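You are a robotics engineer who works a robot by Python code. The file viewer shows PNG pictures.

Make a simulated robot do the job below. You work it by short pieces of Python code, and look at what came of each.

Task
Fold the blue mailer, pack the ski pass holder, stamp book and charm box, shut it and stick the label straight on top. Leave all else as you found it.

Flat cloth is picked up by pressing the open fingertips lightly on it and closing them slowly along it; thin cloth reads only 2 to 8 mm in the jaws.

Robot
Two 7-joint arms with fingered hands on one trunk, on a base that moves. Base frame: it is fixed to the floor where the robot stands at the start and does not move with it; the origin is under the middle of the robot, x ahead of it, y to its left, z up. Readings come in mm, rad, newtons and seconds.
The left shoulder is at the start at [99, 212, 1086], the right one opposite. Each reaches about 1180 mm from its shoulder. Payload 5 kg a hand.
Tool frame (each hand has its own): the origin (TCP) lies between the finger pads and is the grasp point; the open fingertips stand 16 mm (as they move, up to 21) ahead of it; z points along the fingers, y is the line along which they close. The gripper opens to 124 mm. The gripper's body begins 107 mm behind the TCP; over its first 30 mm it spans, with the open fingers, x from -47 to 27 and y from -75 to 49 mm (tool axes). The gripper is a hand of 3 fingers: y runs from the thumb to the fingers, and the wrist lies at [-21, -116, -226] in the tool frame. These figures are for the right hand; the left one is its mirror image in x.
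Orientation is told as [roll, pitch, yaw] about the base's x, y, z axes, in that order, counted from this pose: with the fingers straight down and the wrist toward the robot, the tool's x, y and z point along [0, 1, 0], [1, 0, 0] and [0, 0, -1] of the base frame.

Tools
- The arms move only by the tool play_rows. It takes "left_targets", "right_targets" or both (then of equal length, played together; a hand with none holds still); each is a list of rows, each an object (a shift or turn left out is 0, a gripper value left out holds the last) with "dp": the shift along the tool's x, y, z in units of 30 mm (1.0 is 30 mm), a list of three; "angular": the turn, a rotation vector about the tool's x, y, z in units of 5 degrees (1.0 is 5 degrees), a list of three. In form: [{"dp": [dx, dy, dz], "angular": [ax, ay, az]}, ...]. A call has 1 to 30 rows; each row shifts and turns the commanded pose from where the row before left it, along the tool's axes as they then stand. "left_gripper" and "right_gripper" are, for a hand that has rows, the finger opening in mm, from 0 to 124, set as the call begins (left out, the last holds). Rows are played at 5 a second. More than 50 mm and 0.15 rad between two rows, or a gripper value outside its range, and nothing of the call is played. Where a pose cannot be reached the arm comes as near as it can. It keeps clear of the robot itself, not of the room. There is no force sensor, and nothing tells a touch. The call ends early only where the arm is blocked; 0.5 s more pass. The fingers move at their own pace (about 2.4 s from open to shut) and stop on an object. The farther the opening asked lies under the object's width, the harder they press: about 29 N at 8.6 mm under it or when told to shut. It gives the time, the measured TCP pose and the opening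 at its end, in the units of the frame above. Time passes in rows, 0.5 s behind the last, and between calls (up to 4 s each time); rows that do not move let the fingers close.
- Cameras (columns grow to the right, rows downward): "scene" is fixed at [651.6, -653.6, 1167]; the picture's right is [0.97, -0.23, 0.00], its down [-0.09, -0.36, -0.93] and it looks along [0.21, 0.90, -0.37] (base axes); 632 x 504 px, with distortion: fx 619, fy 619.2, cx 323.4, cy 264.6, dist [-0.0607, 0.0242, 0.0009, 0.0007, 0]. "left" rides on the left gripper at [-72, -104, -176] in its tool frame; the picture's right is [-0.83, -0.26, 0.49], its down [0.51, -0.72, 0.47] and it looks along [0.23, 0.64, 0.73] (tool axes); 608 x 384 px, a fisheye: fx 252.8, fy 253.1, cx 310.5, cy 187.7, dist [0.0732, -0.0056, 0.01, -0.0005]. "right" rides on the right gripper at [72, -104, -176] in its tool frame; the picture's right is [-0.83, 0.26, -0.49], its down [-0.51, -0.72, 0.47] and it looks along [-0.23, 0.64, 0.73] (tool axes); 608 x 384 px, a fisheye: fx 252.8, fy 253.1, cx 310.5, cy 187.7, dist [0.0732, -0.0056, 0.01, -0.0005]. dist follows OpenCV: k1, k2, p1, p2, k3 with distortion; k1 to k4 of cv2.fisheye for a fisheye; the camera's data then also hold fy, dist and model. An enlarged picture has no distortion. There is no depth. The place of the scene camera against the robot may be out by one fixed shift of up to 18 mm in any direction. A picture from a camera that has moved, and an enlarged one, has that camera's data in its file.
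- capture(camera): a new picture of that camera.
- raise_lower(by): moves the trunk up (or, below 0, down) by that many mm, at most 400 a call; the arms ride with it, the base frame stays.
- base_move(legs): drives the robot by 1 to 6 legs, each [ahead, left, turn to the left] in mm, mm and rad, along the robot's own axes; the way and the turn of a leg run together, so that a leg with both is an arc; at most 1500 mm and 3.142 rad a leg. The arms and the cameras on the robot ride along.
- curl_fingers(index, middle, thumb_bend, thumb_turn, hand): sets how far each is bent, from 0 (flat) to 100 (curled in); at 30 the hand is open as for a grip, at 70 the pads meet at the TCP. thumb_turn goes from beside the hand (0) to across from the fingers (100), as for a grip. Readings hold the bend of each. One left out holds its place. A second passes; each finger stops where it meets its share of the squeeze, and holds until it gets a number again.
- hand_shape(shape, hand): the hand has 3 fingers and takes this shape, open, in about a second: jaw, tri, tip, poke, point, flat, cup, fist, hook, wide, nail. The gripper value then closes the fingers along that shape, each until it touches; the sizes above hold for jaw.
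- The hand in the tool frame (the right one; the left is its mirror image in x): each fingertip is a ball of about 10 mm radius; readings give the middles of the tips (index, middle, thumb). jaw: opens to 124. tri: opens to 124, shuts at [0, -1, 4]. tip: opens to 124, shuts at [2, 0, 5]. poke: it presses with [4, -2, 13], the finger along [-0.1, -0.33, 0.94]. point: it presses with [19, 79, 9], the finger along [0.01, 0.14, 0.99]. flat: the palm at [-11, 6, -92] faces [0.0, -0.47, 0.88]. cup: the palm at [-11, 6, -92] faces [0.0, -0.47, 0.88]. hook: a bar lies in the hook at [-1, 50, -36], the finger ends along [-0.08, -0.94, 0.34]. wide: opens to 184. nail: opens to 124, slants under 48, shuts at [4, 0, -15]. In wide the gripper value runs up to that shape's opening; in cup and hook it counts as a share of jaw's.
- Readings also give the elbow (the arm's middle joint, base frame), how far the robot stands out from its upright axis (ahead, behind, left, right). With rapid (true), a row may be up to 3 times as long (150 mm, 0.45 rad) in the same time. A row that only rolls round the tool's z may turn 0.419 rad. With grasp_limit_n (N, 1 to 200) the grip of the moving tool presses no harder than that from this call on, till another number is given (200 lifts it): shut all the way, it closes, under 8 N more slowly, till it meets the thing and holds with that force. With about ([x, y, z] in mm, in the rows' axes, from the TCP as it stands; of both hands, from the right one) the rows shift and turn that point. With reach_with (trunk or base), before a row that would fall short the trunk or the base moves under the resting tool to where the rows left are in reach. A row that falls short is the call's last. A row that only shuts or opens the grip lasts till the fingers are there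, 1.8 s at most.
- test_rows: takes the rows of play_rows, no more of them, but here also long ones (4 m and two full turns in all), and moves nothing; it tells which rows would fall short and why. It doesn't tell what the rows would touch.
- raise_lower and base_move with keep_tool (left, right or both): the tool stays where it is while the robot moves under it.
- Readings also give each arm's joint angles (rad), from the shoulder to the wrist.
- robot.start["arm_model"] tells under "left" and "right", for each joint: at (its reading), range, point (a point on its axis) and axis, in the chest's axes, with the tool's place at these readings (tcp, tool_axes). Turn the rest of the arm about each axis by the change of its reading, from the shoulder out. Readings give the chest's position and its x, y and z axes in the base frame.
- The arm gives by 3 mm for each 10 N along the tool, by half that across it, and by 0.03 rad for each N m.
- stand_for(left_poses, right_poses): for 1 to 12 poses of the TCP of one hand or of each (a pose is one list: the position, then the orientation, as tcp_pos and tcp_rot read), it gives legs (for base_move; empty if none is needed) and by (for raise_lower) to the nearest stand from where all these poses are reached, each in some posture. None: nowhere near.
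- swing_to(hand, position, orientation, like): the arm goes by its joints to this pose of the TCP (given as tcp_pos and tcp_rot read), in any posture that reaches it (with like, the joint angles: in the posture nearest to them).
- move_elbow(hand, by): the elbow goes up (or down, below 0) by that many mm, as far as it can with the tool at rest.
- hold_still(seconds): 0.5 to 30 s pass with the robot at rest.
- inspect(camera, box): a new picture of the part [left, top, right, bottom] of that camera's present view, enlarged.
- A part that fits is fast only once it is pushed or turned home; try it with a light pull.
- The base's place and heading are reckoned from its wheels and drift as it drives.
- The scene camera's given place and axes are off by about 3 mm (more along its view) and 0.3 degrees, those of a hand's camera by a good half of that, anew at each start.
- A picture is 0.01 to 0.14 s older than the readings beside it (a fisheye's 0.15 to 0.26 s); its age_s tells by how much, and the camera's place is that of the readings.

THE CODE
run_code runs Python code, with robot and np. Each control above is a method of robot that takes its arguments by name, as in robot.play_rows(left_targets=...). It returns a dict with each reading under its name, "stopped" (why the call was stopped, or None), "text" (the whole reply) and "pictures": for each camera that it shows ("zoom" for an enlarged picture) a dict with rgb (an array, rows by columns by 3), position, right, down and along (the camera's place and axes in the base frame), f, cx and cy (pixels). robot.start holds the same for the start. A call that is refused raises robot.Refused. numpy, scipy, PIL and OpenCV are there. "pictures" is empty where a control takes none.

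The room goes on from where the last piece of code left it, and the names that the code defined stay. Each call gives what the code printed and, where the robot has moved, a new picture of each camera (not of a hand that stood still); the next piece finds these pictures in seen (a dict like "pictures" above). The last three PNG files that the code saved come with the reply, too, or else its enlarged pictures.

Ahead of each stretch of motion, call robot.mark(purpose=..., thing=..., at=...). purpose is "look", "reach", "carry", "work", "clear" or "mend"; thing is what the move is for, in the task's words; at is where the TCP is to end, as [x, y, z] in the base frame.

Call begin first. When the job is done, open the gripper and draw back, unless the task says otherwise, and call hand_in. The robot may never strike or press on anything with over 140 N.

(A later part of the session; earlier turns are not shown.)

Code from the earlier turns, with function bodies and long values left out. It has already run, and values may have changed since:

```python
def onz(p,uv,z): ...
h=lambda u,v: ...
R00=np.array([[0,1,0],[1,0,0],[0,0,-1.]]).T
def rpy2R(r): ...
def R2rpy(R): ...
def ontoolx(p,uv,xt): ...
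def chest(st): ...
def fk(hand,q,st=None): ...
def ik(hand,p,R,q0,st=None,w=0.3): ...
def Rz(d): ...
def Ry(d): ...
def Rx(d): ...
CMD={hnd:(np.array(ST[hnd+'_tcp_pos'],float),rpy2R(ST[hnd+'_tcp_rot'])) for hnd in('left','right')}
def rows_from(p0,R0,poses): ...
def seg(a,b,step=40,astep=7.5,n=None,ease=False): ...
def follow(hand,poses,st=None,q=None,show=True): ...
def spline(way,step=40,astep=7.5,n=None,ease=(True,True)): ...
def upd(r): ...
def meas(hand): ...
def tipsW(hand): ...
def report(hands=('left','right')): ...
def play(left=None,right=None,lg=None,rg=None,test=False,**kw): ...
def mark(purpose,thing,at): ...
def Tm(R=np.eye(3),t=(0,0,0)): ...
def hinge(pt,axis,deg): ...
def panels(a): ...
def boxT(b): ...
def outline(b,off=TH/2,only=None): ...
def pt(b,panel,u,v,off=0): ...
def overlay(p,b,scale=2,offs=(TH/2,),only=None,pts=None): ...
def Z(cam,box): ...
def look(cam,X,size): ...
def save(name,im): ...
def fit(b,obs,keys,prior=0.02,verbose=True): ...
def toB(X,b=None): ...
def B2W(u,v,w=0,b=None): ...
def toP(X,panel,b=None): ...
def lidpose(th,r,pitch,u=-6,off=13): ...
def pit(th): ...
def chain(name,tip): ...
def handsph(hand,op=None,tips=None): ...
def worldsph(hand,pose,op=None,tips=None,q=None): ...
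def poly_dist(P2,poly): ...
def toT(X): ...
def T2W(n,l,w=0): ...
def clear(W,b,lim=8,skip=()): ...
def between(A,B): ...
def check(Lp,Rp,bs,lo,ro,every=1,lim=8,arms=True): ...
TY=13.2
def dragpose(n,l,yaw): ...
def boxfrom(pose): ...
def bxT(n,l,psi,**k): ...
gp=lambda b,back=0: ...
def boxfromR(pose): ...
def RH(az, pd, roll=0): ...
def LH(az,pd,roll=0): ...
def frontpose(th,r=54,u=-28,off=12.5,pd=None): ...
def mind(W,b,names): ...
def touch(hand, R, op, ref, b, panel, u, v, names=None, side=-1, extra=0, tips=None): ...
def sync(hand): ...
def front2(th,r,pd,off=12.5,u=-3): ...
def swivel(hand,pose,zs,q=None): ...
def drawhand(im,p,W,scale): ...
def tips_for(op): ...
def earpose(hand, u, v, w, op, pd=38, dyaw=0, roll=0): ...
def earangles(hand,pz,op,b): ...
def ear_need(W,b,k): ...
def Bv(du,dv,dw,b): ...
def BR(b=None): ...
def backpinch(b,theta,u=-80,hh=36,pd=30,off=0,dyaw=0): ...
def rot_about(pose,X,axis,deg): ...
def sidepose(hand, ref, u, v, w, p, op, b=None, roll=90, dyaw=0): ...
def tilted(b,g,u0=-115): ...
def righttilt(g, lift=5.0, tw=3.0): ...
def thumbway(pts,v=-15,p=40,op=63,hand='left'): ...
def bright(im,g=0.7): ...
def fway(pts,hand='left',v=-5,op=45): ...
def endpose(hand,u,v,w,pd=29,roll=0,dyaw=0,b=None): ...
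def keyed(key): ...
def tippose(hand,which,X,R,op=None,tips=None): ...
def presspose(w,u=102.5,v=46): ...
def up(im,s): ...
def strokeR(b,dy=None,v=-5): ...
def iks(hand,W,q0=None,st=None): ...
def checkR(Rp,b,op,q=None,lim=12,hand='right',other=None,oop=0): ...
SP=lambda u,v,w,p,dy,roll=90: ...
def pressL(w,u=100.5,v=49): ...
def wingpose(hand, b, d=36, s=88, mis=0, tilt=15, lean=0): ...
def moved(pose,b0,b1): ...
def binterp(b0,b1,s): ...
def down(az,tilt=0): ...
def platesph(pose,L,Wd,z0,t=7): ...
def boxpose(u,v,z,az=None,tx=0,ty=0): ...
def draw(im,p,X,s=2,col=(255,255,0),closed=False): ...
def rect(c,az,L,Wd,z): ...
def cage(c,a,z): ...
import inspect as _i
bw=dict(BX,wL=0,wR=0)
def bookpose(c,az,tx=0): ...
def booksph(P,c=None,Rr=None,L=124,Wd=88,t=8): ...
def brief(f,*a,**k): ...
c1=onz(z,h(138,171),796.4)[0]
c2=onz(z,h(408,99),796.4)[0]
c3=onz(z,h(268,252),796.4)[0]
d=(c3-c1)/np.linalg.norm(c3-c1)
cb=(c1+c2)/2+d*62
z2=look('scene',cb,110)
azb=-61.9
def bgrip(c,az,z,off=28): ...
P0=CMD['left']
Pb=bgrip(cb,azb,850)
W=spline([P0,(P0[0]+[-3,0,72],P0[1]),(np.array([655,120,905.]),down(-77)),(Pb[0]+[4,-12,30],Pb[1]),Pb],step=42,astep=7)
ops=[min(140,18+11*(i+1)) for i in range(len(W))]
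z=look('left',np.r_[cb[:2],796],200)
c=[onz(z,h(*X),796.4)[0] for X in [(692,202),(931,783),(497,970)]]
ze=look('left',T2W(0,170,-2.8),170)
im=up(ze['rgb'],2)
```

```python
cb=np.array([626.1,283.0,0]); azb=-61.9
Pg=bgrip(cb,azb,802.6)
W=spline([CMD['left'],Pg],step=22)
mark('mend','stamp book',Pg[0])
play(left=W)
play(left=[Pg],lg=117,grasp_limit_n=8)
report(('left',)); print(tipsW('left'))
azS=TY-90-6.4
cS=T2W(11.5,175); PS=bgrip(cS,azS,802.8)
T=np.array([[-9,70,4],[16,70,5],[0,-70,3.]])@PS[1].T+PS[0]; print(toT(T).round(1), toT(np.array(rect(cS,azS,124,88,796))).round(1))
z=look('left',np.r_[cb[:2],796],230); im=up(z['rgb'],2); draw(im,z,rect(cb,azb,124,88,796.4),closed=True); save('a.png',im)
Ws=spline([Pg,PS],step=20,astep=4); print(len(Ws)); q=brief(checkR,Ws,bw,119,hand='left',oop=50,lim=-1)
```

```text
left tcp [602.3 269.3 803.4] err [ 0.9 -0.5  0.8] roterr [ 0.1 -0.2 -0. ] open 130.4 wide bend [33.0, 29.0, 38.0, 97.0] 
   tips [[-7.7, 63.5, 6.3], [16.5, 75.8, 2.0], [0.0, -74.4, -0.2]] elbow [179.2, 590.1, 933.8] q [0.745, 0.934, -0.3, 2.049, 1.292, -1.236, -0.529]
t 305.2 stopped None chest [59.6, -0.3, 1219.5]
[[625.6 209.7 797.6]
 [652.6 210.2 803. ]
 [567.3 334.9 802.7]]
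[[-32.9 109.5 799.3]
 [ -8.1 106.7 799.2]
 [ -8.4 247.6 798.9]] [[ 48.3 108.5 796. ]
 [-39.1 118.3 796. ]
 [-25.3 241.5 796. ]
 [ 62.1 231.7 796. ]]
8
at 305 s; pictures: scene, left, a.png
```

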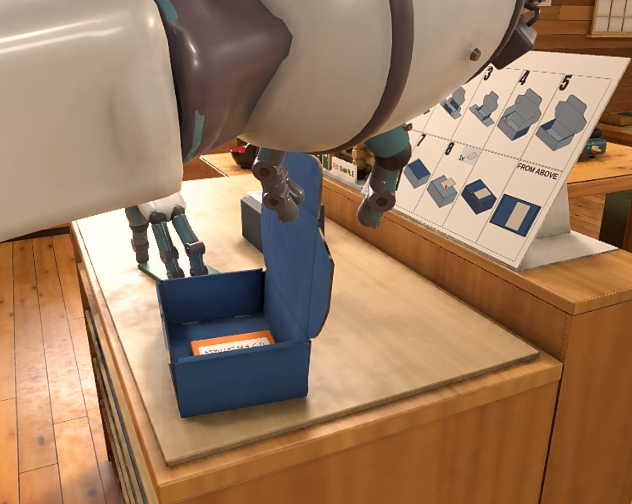

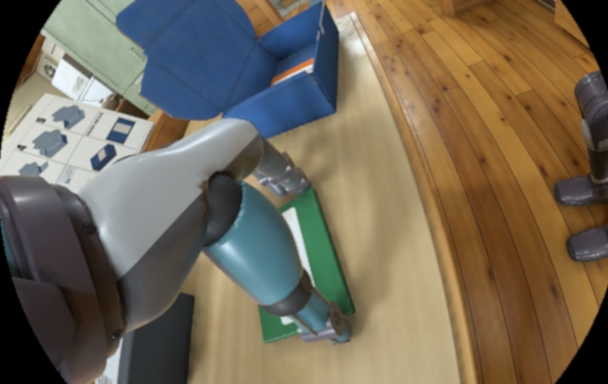

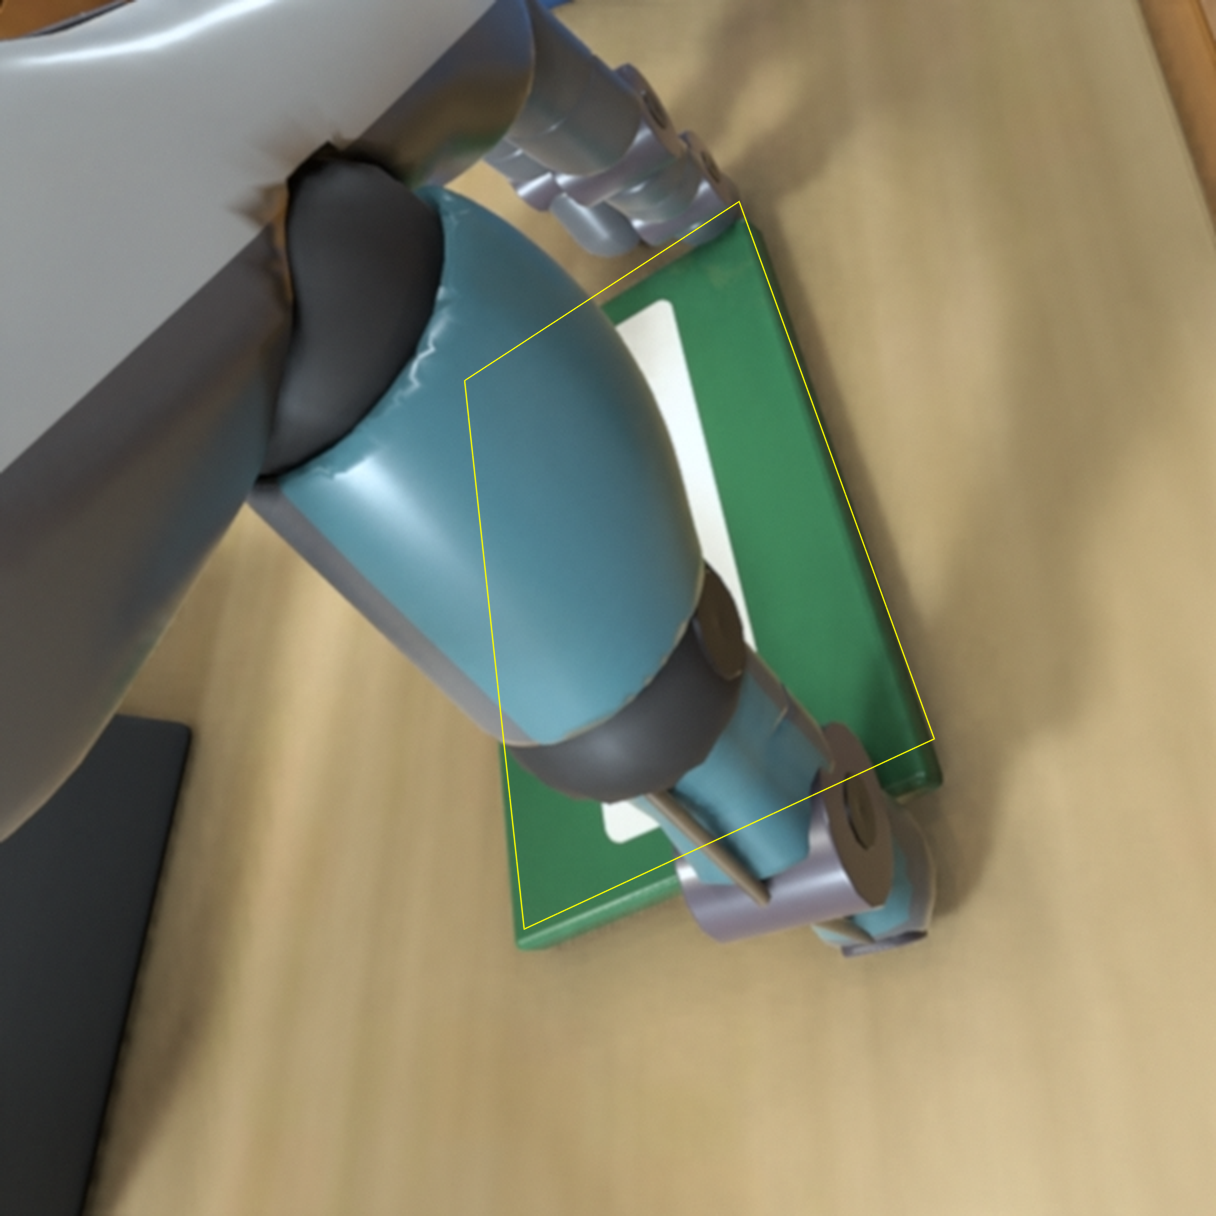

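```python
upd(robot.hold_still(seconds=0.5)); report(('left',)); print(tipsW('left'))
z=look('left',np.r_[cb[:2],796],230); im=up(z['rgb'],2); draw(im,z,rect(cb,azb,124,88,796.4),closed=True); save('a.png',im)
z2=look('scene',np.r_[cb[:2],810],110); save('b.png',up(z2['rgb'],2))
```

```text
left tcp [602.2 269.6 803.5] err [ 0.8 -0.2  0.9] roterr [ 0.1 -0.2 -0. ] open 129.5 wide bend [33.0, 29.0, 38.0, 97.0] 
   tips [[-8.6, 64.7, 5.4], [15.7, 73.8, 2.6], [0.0, -74.4, -0.2]] elbow [179.2, 590.1, 933.8] q [0.745, 0.934, -0.3, 2.049, 1.292, -1.236, -0.527]
t 305.7 stopped None chest [59.6, -0.3, 1219.4]
[[625.3 208.5 798.5]
 [650.9 211.9 802.4]
 [567.2 335.2 802.8]]
at 306 s; pictures: scene, a.png, b.png
```

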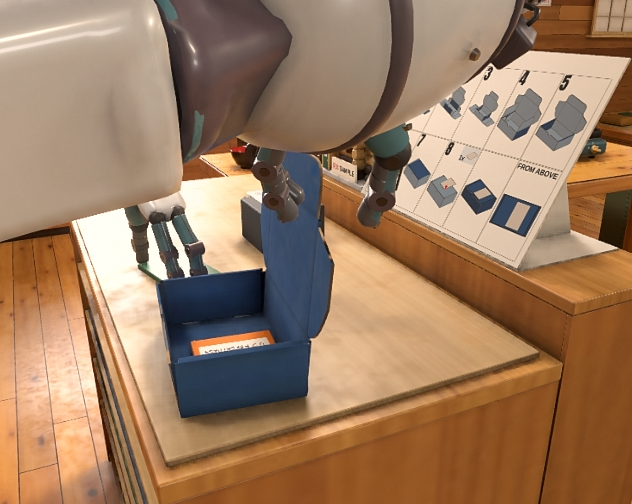

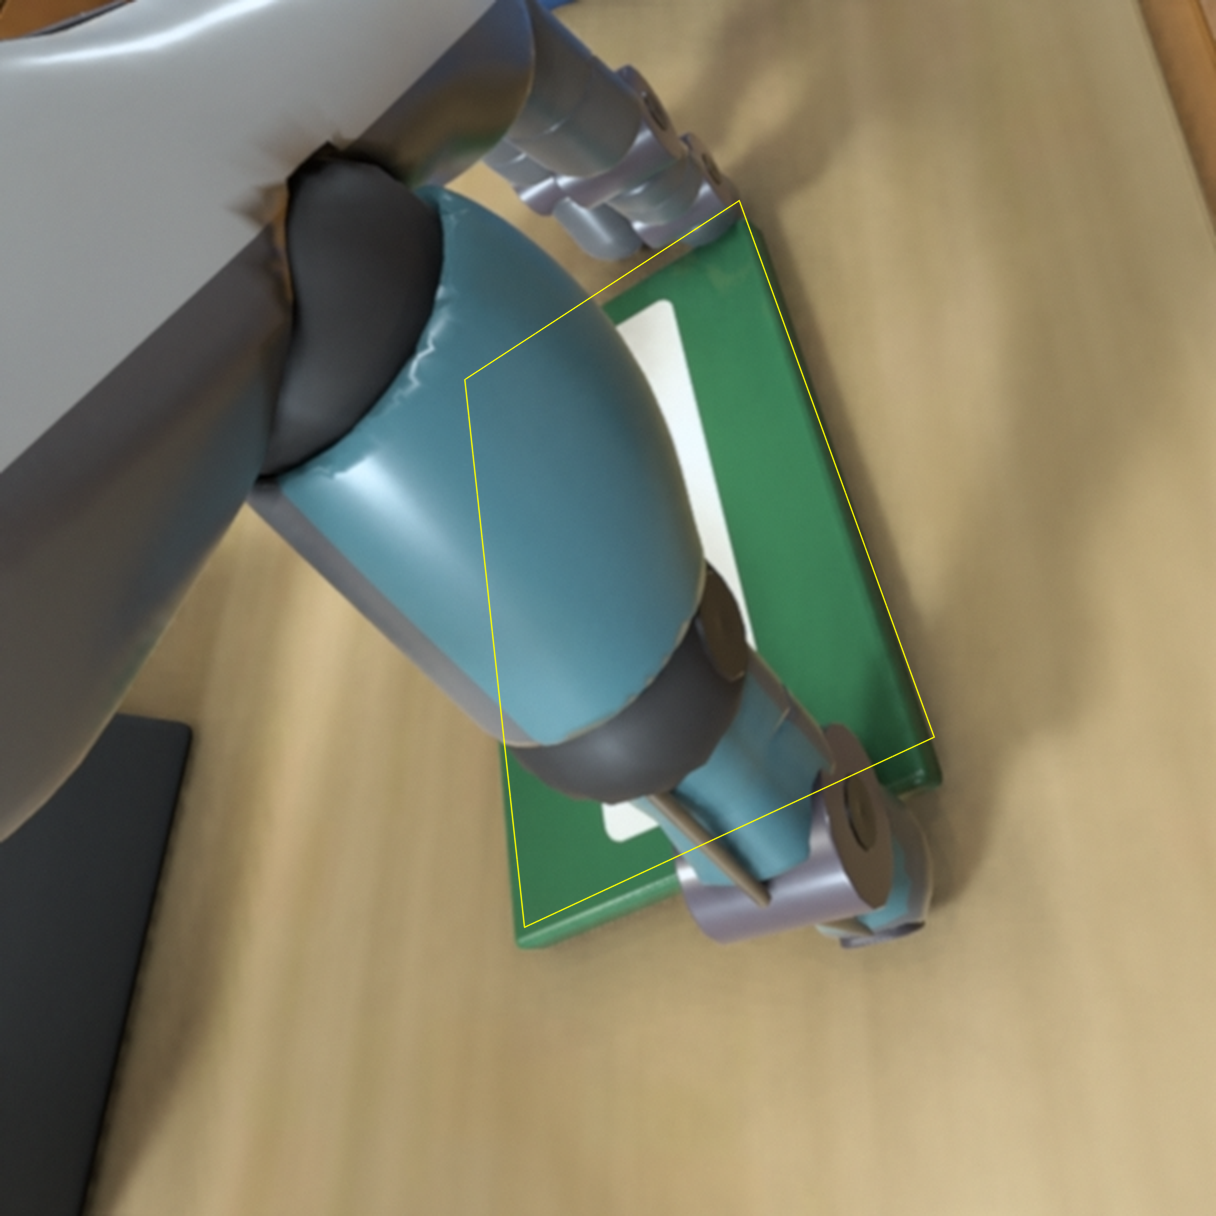

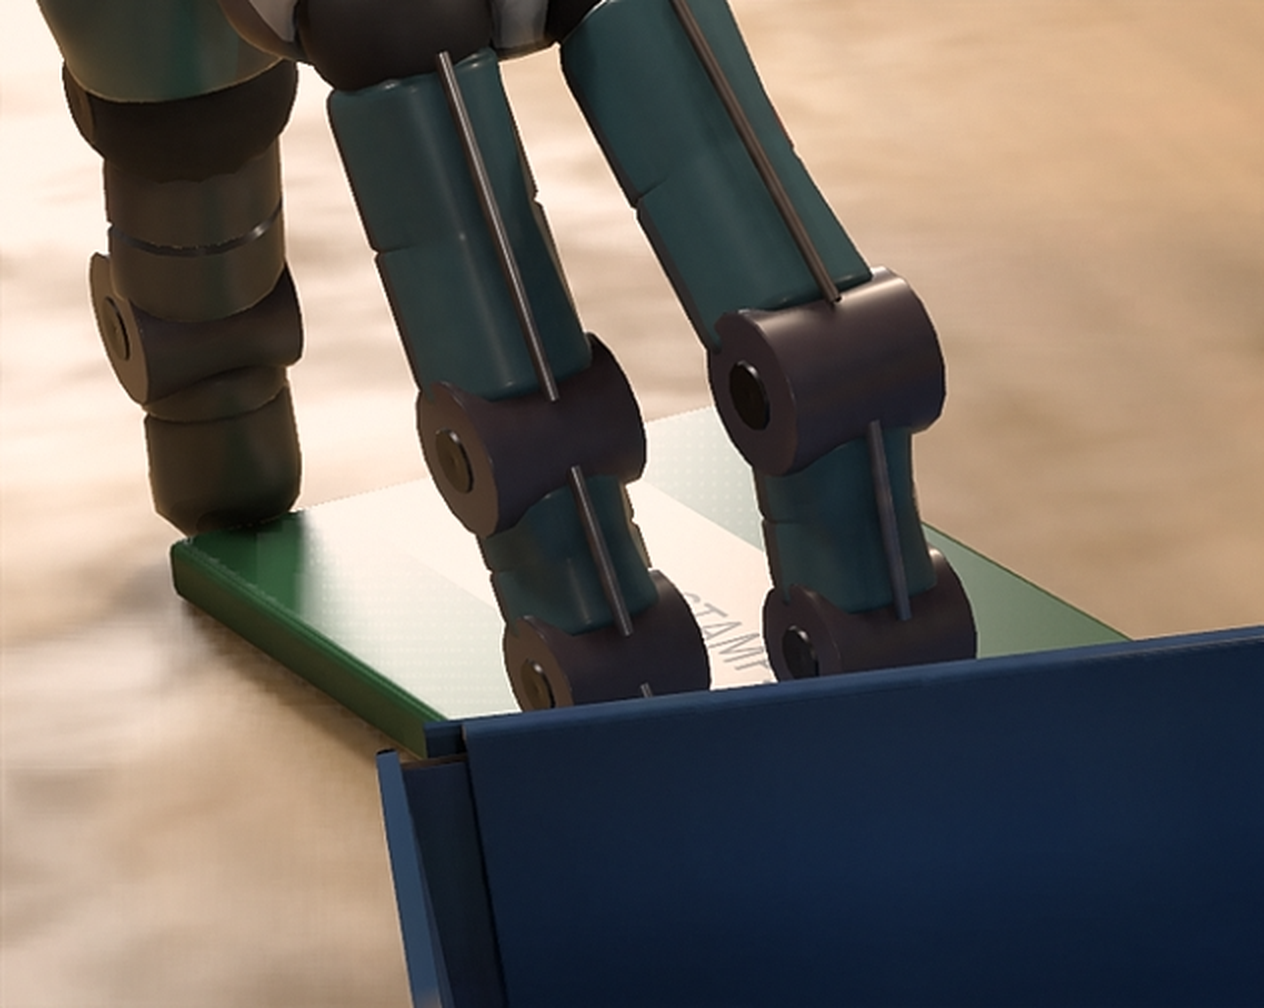

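```python
c=[onz(z,h(*X),796.4)[0] for X in [(746,217),(934,779),(517,946)]]
cb=(c[0]+c[2])/2; azb=(np.degrees(np.arctan2(*(c[0]-c[1])[[1,0]]))+np.degrees(np.arctan2(*(c[2]-c[1])[[1,0]]))-90)/2
print(np.round(c,1),cb,azb)
Pg=bgrip(cb,azb,801.3,off=27.5); Pg=(Pg[0]+[-0.6,0,0],Pg[1])
mark('mend','stamp book',Pg[0])
play(left=[CMD['left'],(np.r_[Pg[0][:2],802.6],Pg[1]),Pg],lg=136,grasp_limit_n=200)
report(('left',)); print(tipsW('left'))
```

```text
[[613.5 212.6 796.4]
 [557.6 323.1 796.4]
 [636.4 361.5 796.4]] [625.  287.1 796.4] -63.561749264307835
left tcp [600.2 274.  800.5] err [ 0.5 -0.8 -0.8] roterr [ 0.1 -0.2 -0.1] open 133.8 wide bend [28.0, 28.0, 19.0, 97.0] 
   tips [[-7.8, 73.8, 2.6], [16.1, 76.7, 2.1], [0.8, -78.4, -1.2]] elbow [175.3, 593.2, 935.9] q [0.742, 0.941, -0.298, 2.037, 1.321, -1.237, -0.574]
t 307.3 stopped None chest [59.8, -0.3, 1219.4]
[[626.1 204.4 798.5]
 [648.7 212.4 799.9]
 [566.1 344.6 800.8]]
at 307 s; pictures: scene, left
```

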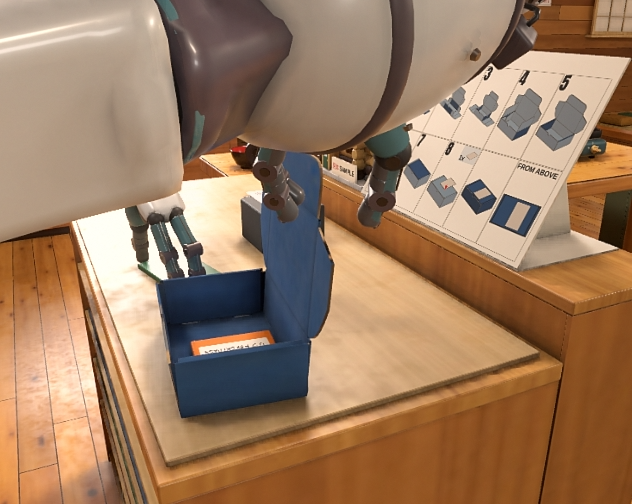

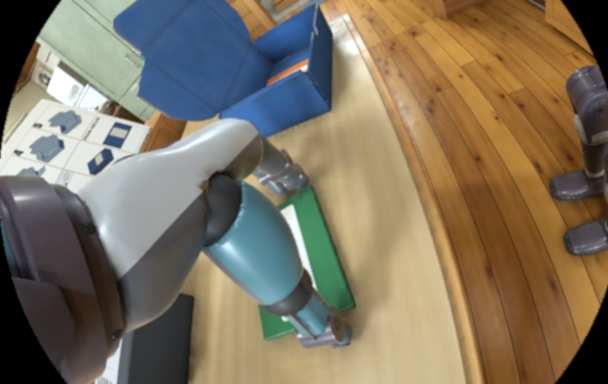

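```python
Pg=(Pg[0]+[0,0,0.8],Pg[1])
play(left=[Pg,Pg],lg=0,grasp_limit_n=8)
report(('left',)); print(tipsW('left'))
z=look('left',np.r_[cb[:2],796],230); im=up(z['rgb'],2); draw(im,z,rect(cb,azb,124,88,796.4),closed=True); save('a.png',im)
z2=look('scene',np.r_[cb[:2],810],110); save('b.png',up(z2['rgb'],2))
```

```text
left tcp [600.7 273.  802.4] err [ 1.  -1.8  0.3] roterr [-0.1 -0.2 -0.1] open 120.2 wide bend [33.0, 32.0, 30.0, 97.0] 
   tips [[-9.2, 67.2, 5.7], [15.7, 68.8, 5.0], [-0.3, -72.6, 1.9]] elbow [178.8, 592.2, 936.0] q [0.744, 0.941, -0.298, 2.039, 1.323, -1.237, -0.572]
t 308.6 stopped None chest [59.5, -0.2, 1219.5]
[[622.4 208.7 797.4]
 [645.4 218.3 799. ]
 [568.4 338.  799.4]]
at 309 s; pictures: scene, left, a.png, b.png
```

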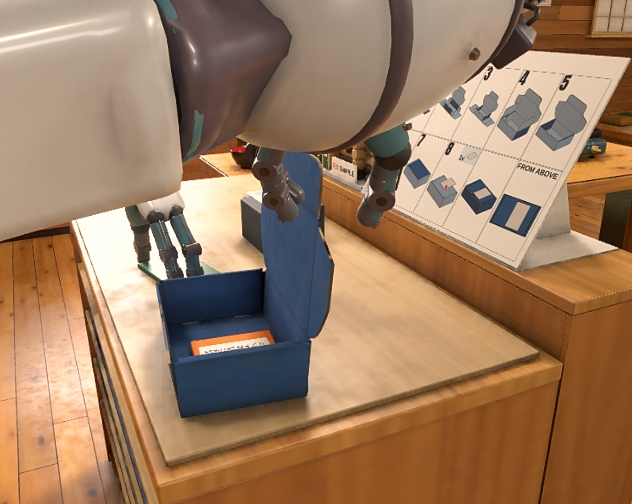

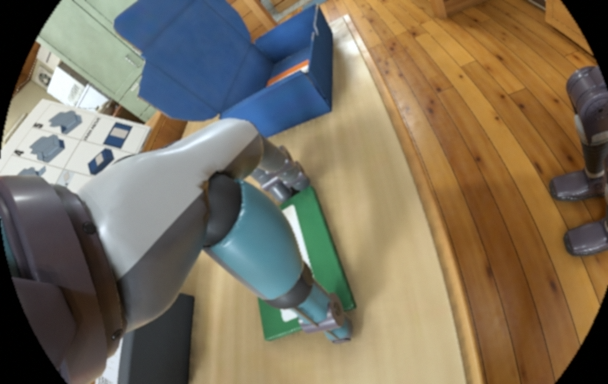

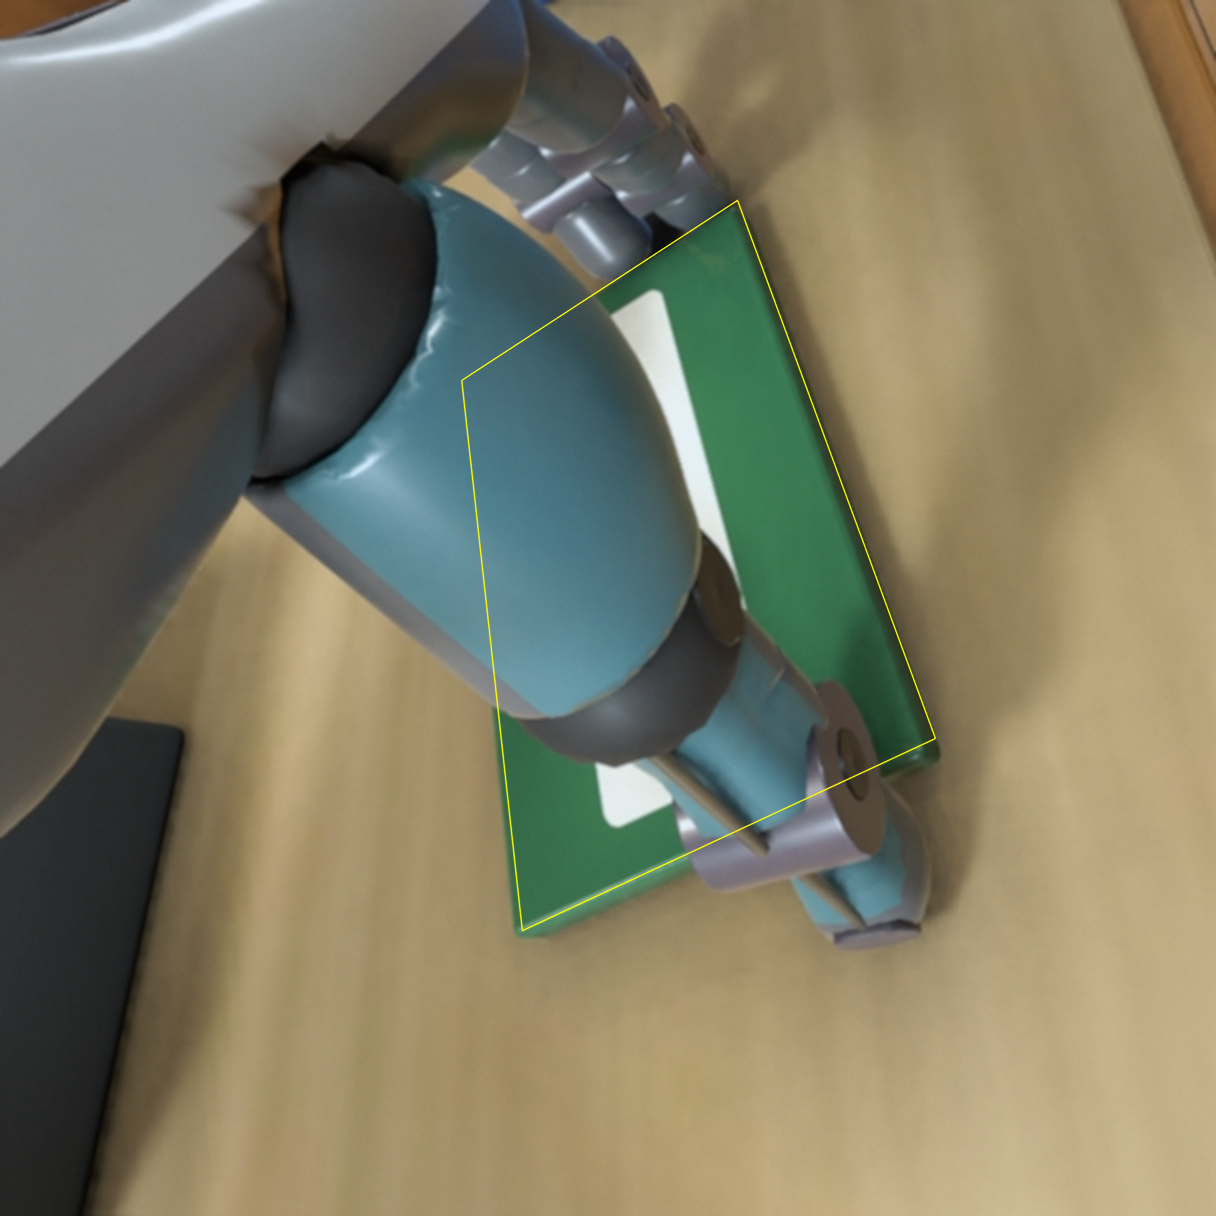

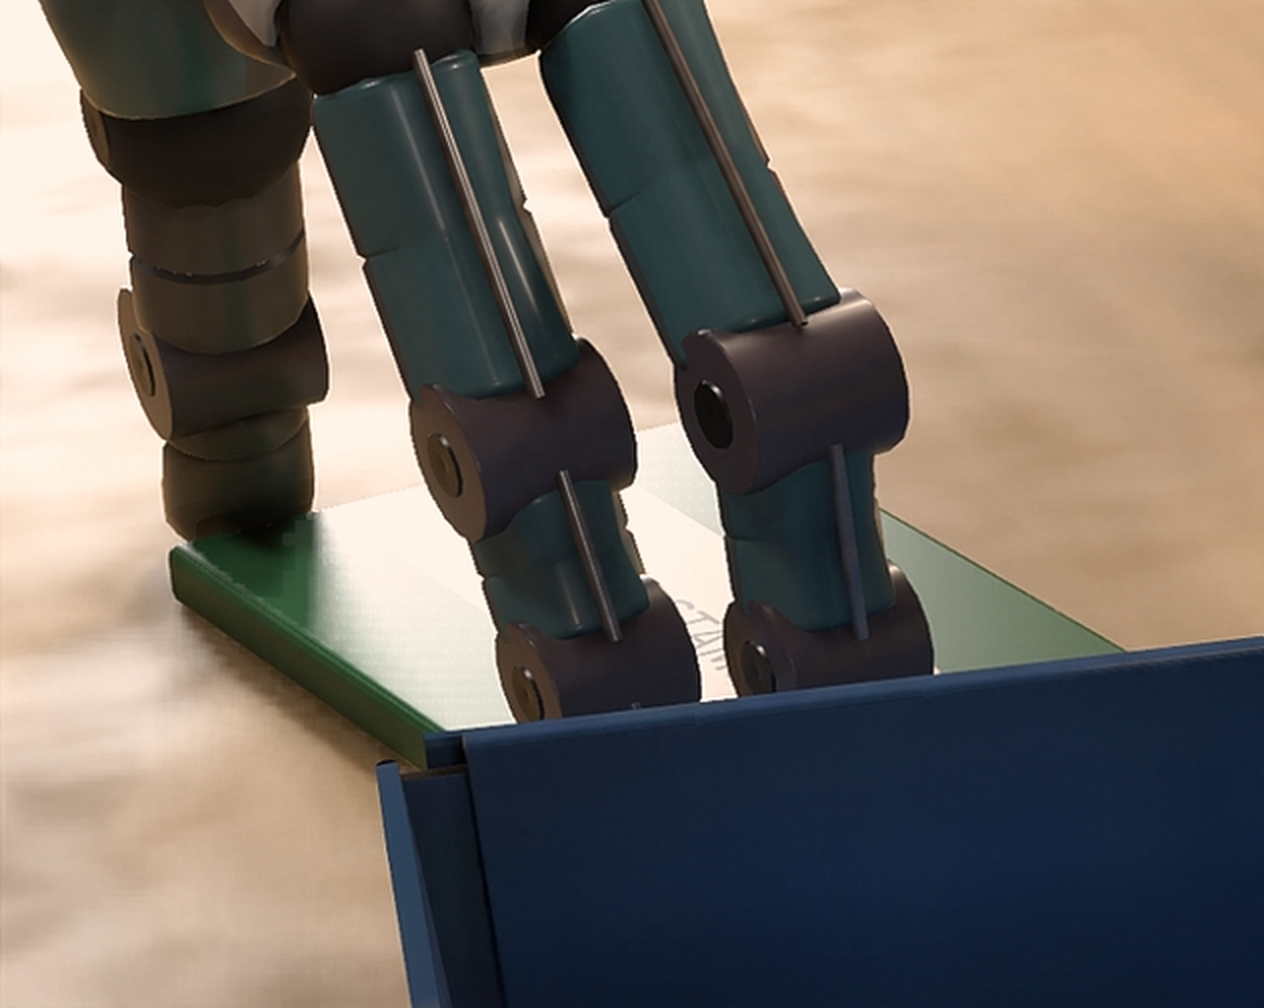

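```python
Pg=CMD['left']
cS=T2W(11.5,175); PS=bgrip(cS,azS,803.4,off=27.5)
nv=Rz(TY)@np.array([1.,0,0])
PS1=(PS[0]+nv*12,PS[1])
Ws=spline([(Pg[0]+[0,0,0.8],Pg[1]),PS1],step=20,astep=4)
mark('mend','stamp book',PS[0])
play(left=Ws+[PS1])
report(('left',)); print(toT(tipsW('left')))
c1=cS+nv*12
z=look('left',np.r_[c1[:2],796],230); im=up(z['rgb'],2); draw(im,z,rect(c1,azS,124,88,796.4),closed=True); draw(im,z,[T2W(0,40,-2.8),T2W(0,300,-2.8)],col=(255,0,0)); save('a.png',im)
z2=look('scene',np.r_[c1[:2],800],110); im=up(z2['rgb'],2); draw(im,z2,rect(c1,azS,124,88,796.4),closed=True); draw(im,z2,[T2W(0,40,-2.8),T2W(0,300,-2.8)],col=(255,0,0)); save('b.png',im)
```

```text
left tcp [503.8 251.9 802.9] err [ 0.6  0.4 -0.5] roterr [-0.2 -0.1  0.1] open 120.1 wide bend [33.0, 32.0, 33.0, 97.0] 
   tips [[-9.2, 67.2, 5.7], [16.4, 67.3, 4.6], [-0.3, -72.6, 1.9]] elbow [140.7, 617.0, 960.9] q [0.621, 1.035, -0.279, 2.183, 1.492, -1.262, -0.819]
t 310.4 stopped None chest [59.6, -0.3, 1219.5]
[[-19.5 112.4 797.9]
 [  5.9 109.6 799.9]
 [  4.5 250.5 799.9]]
at 310 s; pictures: scene, left, a.png, b.png
```

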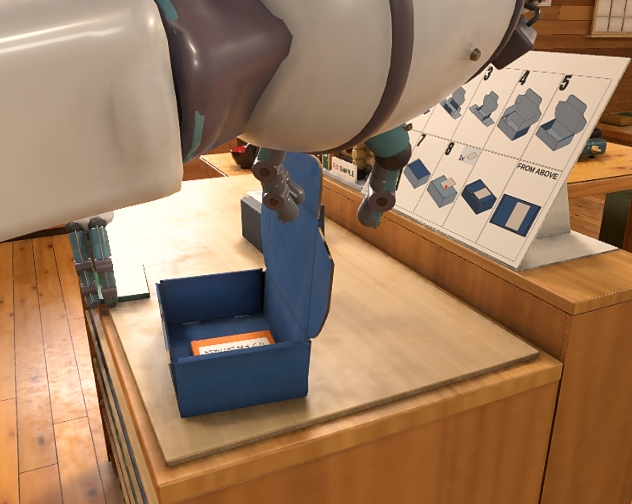

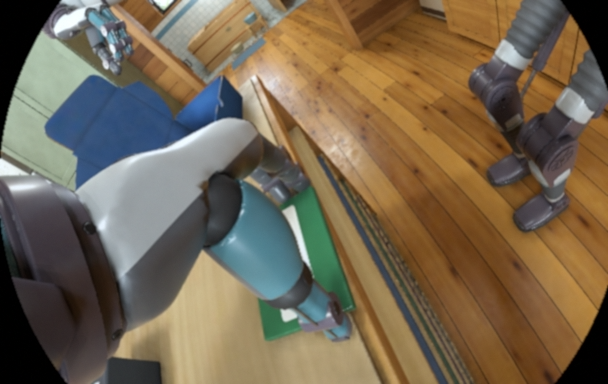

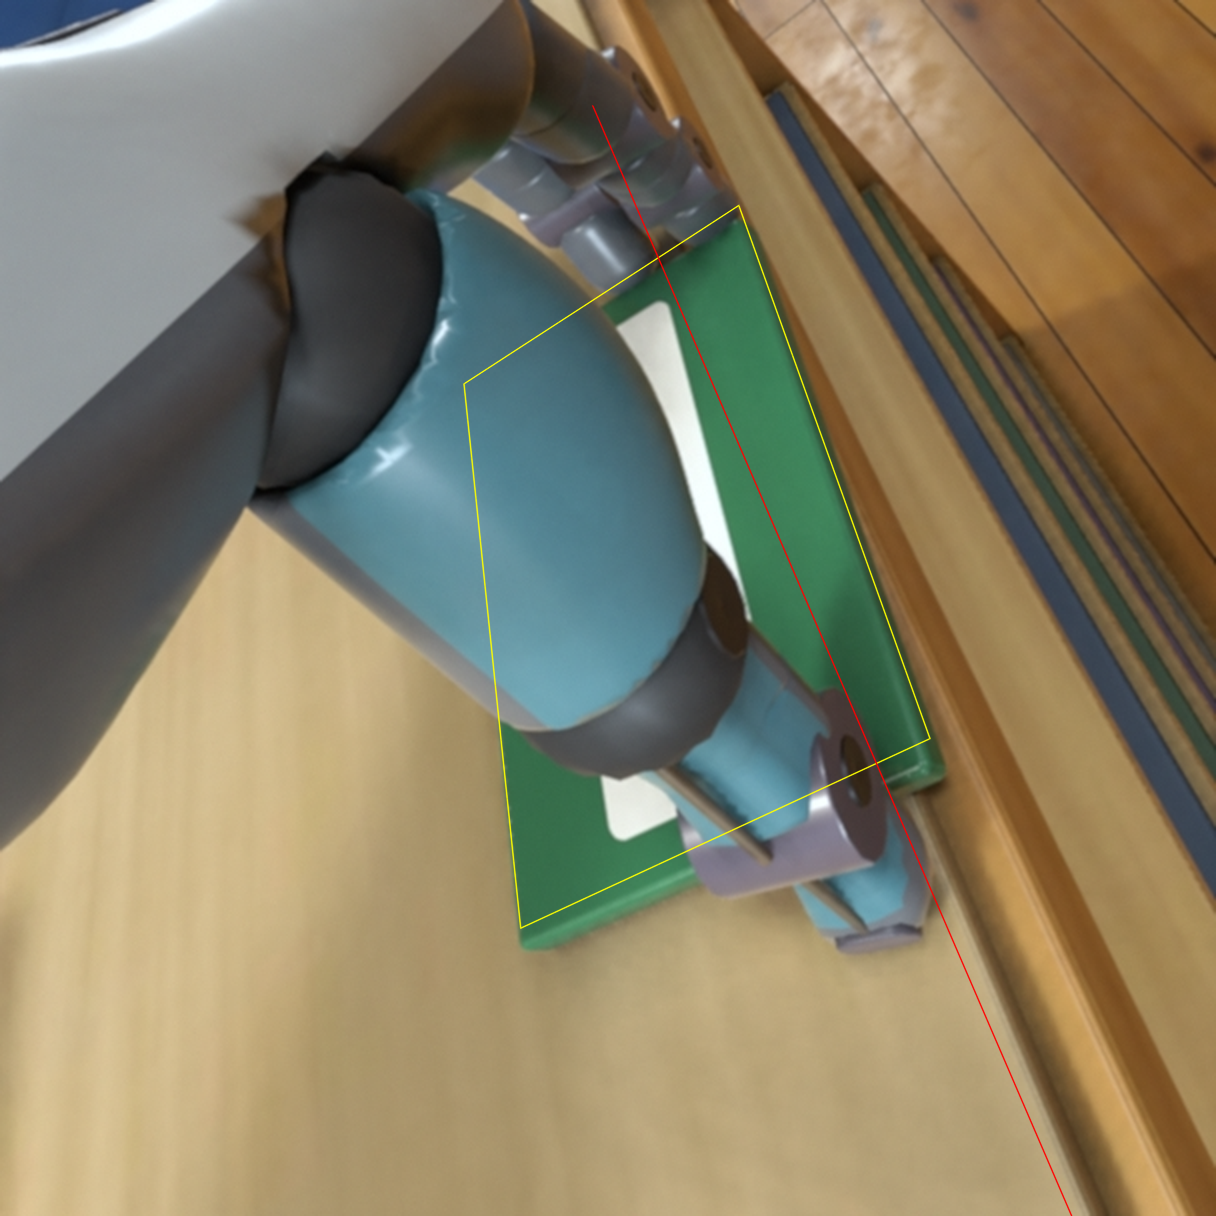

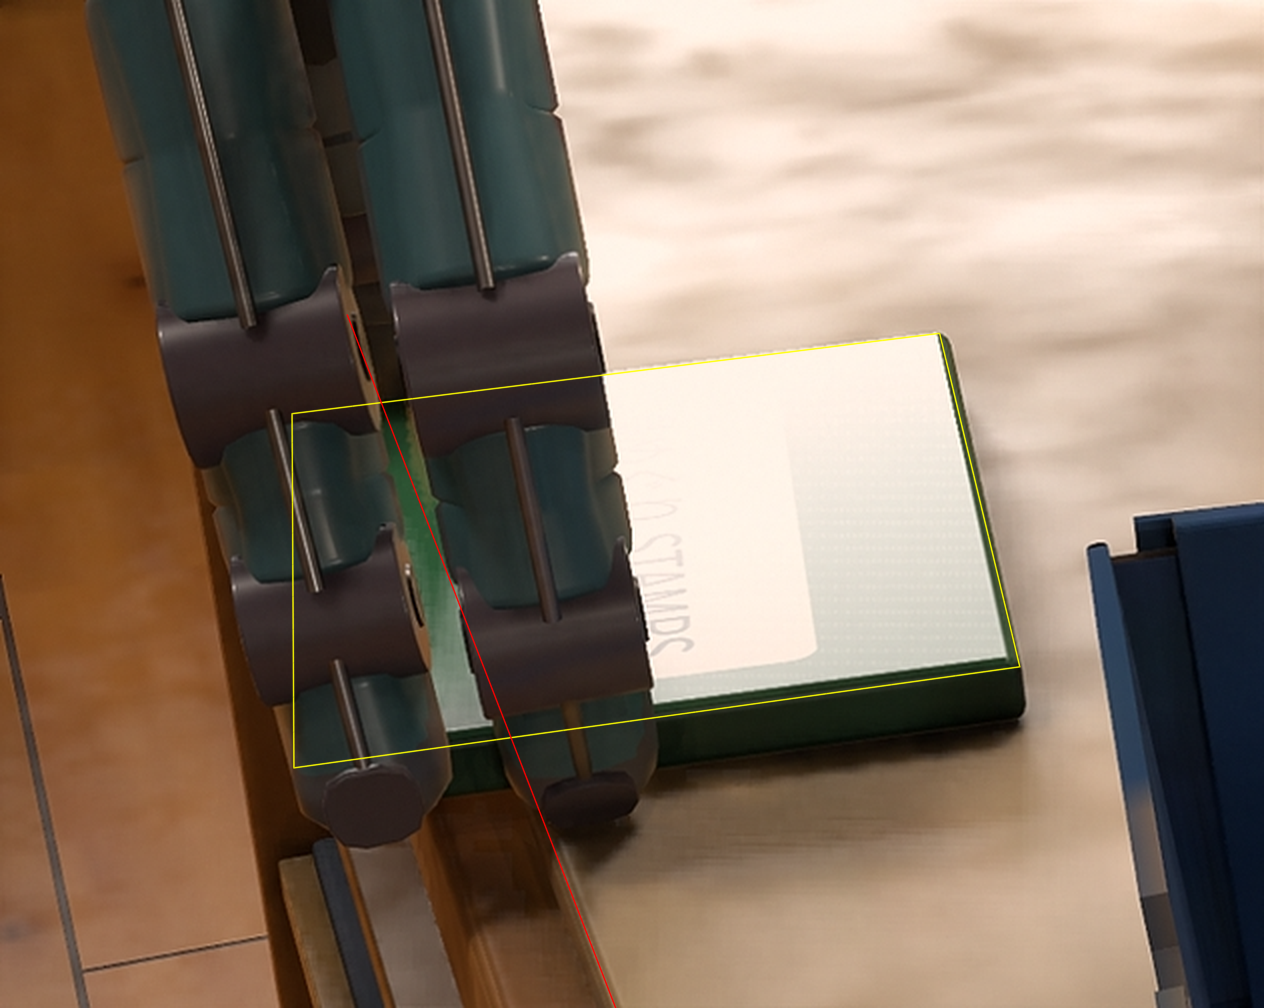

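```python
PS1=CMD['left']
PS2=(PS1[0]-nv*14,PS1[1])
play(left=[(PS1[0]-nv*8,PS1[1]),PS2])
R2=Rz(azS)@Ry(-1.3)@R00
PS3=(np.r_[PS2[0][:2]+Rz(TY)[:2,1]*2.0,797.3],R2)
play(left=[PS2,PS2,((PS2[0]+PS3[0])/2,R2),PS3,PS3],lg=133,grasp_limit_n=200)
report(('left',)); print(toT(tipsW('left')))
c1=T2W(10,178)
z=look('left',np.r_[c1[:2],796],230); im=up(z['rgb'],2); draw(im,z,rect(c1,azS,124,88,796.4),closed=True); draw(im,z,[T2W(0,40,-2.8),T2W(0,300,-2.8)],col=(255,0,0)); save('a.png',im)
z2=look('scene',np.r_[c1[:2],800],110); im=up(z2['rgb'],2); draw(im,z2,rect(c1,azS,124,88,796.4),closed=True); draw(im,z2,[T2W(0,40,-2.8),T2W(0,300,-2.8)],col=(255,0,0)); save('b.png',im)
```

```text
left tcp [488.1 250.4 795.6] err [-1.   0.2 -1.7] roterr [0.  0.1 0. ] open 130.1 wide bend [28.0, 28.0, 38.0, 97.0] 
   tips [[-7.2, 72.5, 3.7], [16.0, 76.2, 2.6], [0.2, -76.5, -0.6]] elbow [133.0, 618.8, 965.6] q [0.593, 1.045, -0.276, 2.189, 1.517, -1.26, -0.819]
t 313.4 stopped None chest [59.5, -0.3, 1219.4]
[[-34.  109.1 793.5]
 [-11.4 102.9 794.7]
 [-10.1 256.5 794.5]]
at 313 s; pictures: scene, left, a.png, b.png
```

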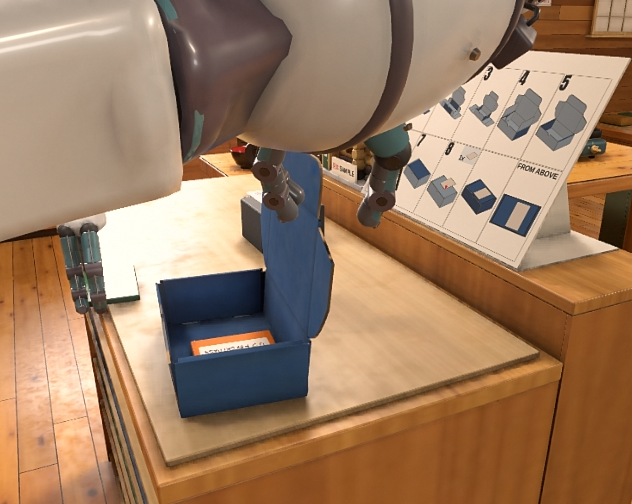

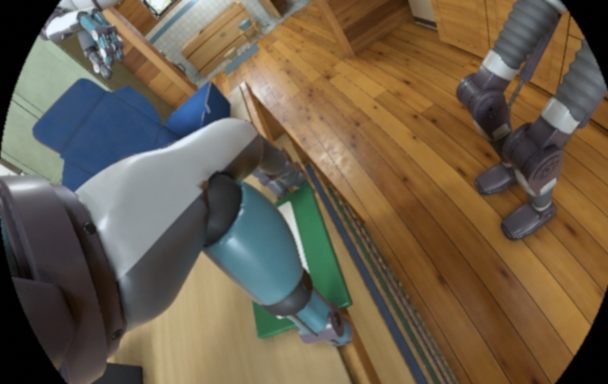

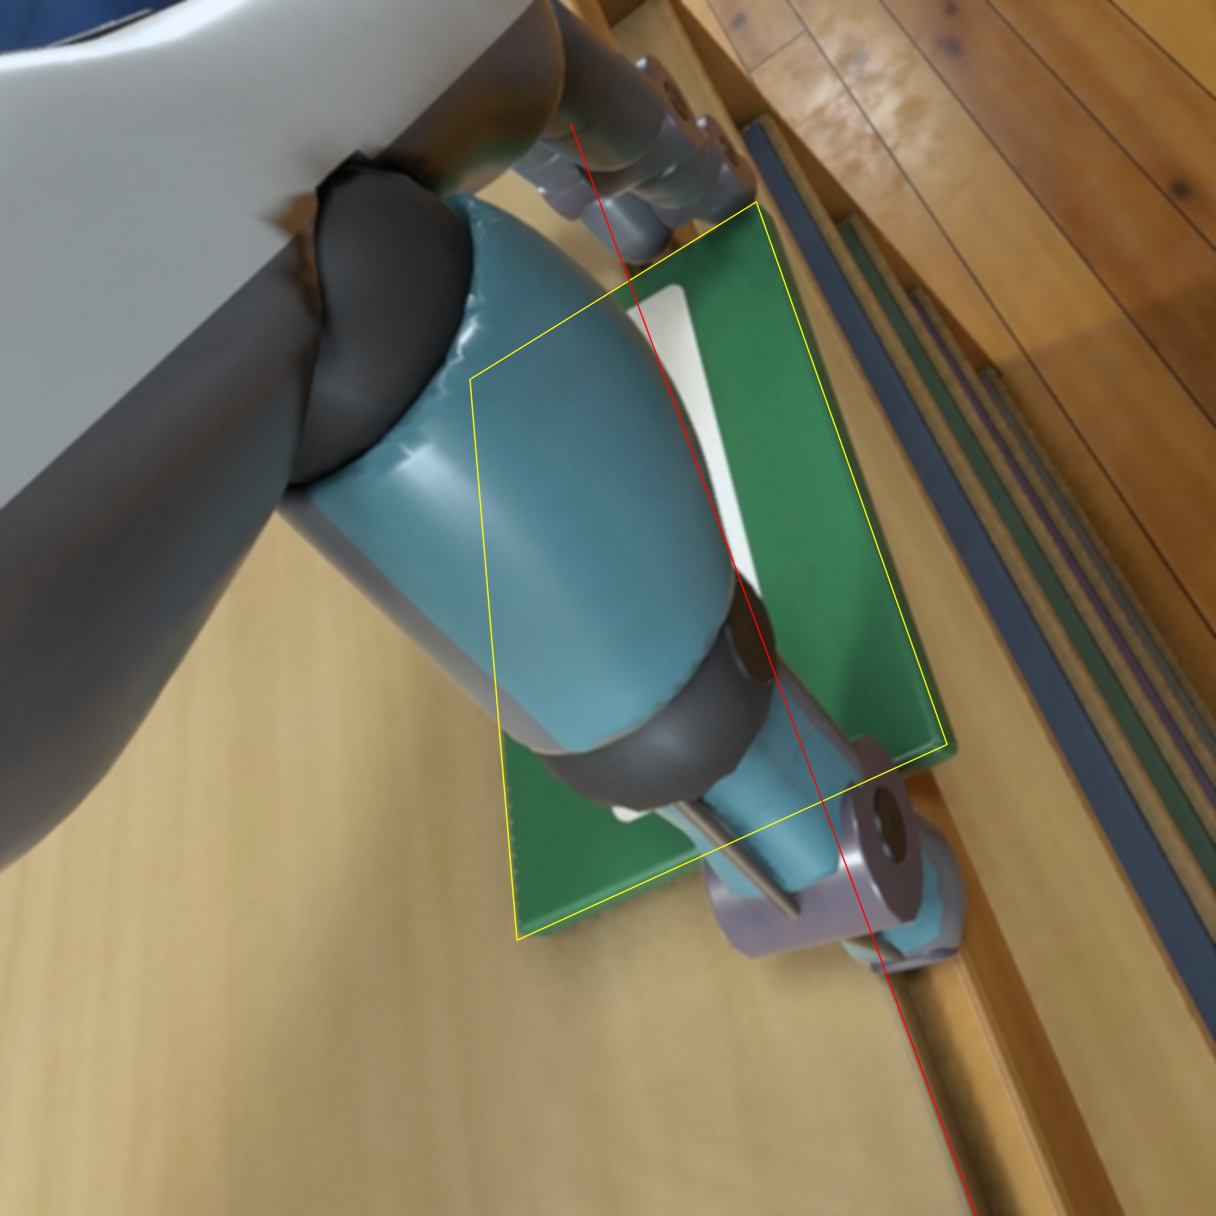

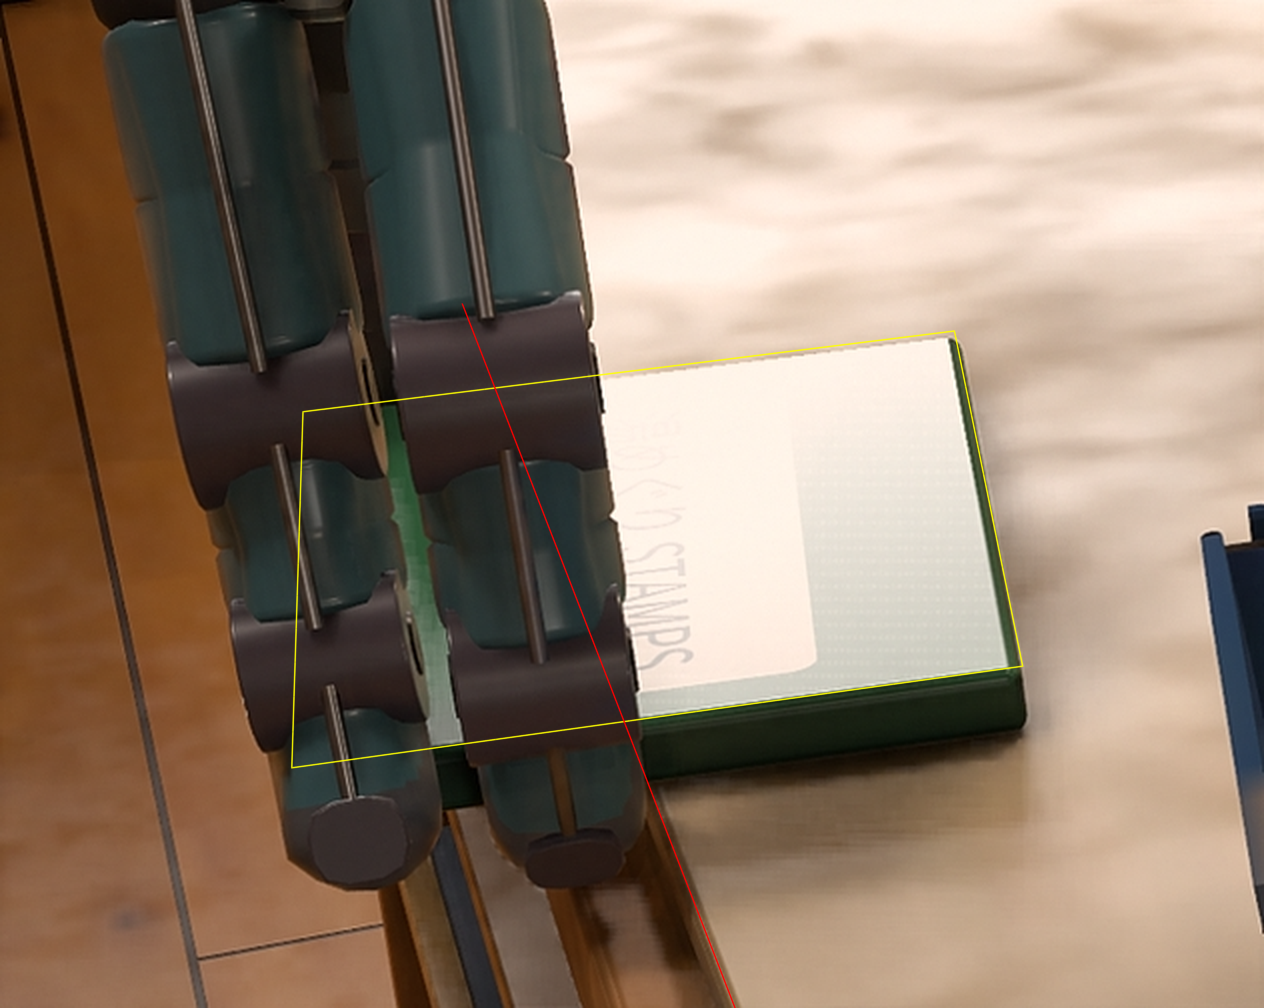

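```python
PS4=(CMD['left'][0]+nv*1.0+[0,0,-0.3],CMD['left'][1])
mark('mend','stamp book',PS4[0])
play(left=[PS4,PS4,PS4],lg=0,grasp_limit_n=15)
report(('left',)); print(toT(tipsW('left')))
z2=look('scene',np.r_[c1[:2],800],110); im=up(z2['rgb'],2); draw(im,z2,rect(c1,azS,124,88,796.4),closed=True); save('b.png',im)
z=look('left',np.r_[c1[:2],796],230); im=up(z['rgb'],2); draw(im,z,rect(c1,azS,124,88,796.4),closed=True); save('a.png',im)
```

```text
left tcp [488.4 249.7 795.8] err [-1.7 -0.8 -1.2] roterr [0.  0.1 0. ] open 113.6 wide bend [31.0, 33.0, 35.0, 97.0] 
   tips [[-8.2, 66.9, 4.9], [16.0, 68.2, 5.5], [-0.3, -75.8, 1.5]] elbow [135.0, 620.1, 964.4] q [0.595, 1.042, -0.279, 2.187, 1.515, -1.26, -0.819]
t 314.5 stopped None chest [59.7, -0.3, 1219.4]
[[-34.3 114.  792.4]
 [-10.4 110.  791.8]
 [-10.5 255.  792.6]]
at 315 s; pictures: scene, left, b.png, a.png
```

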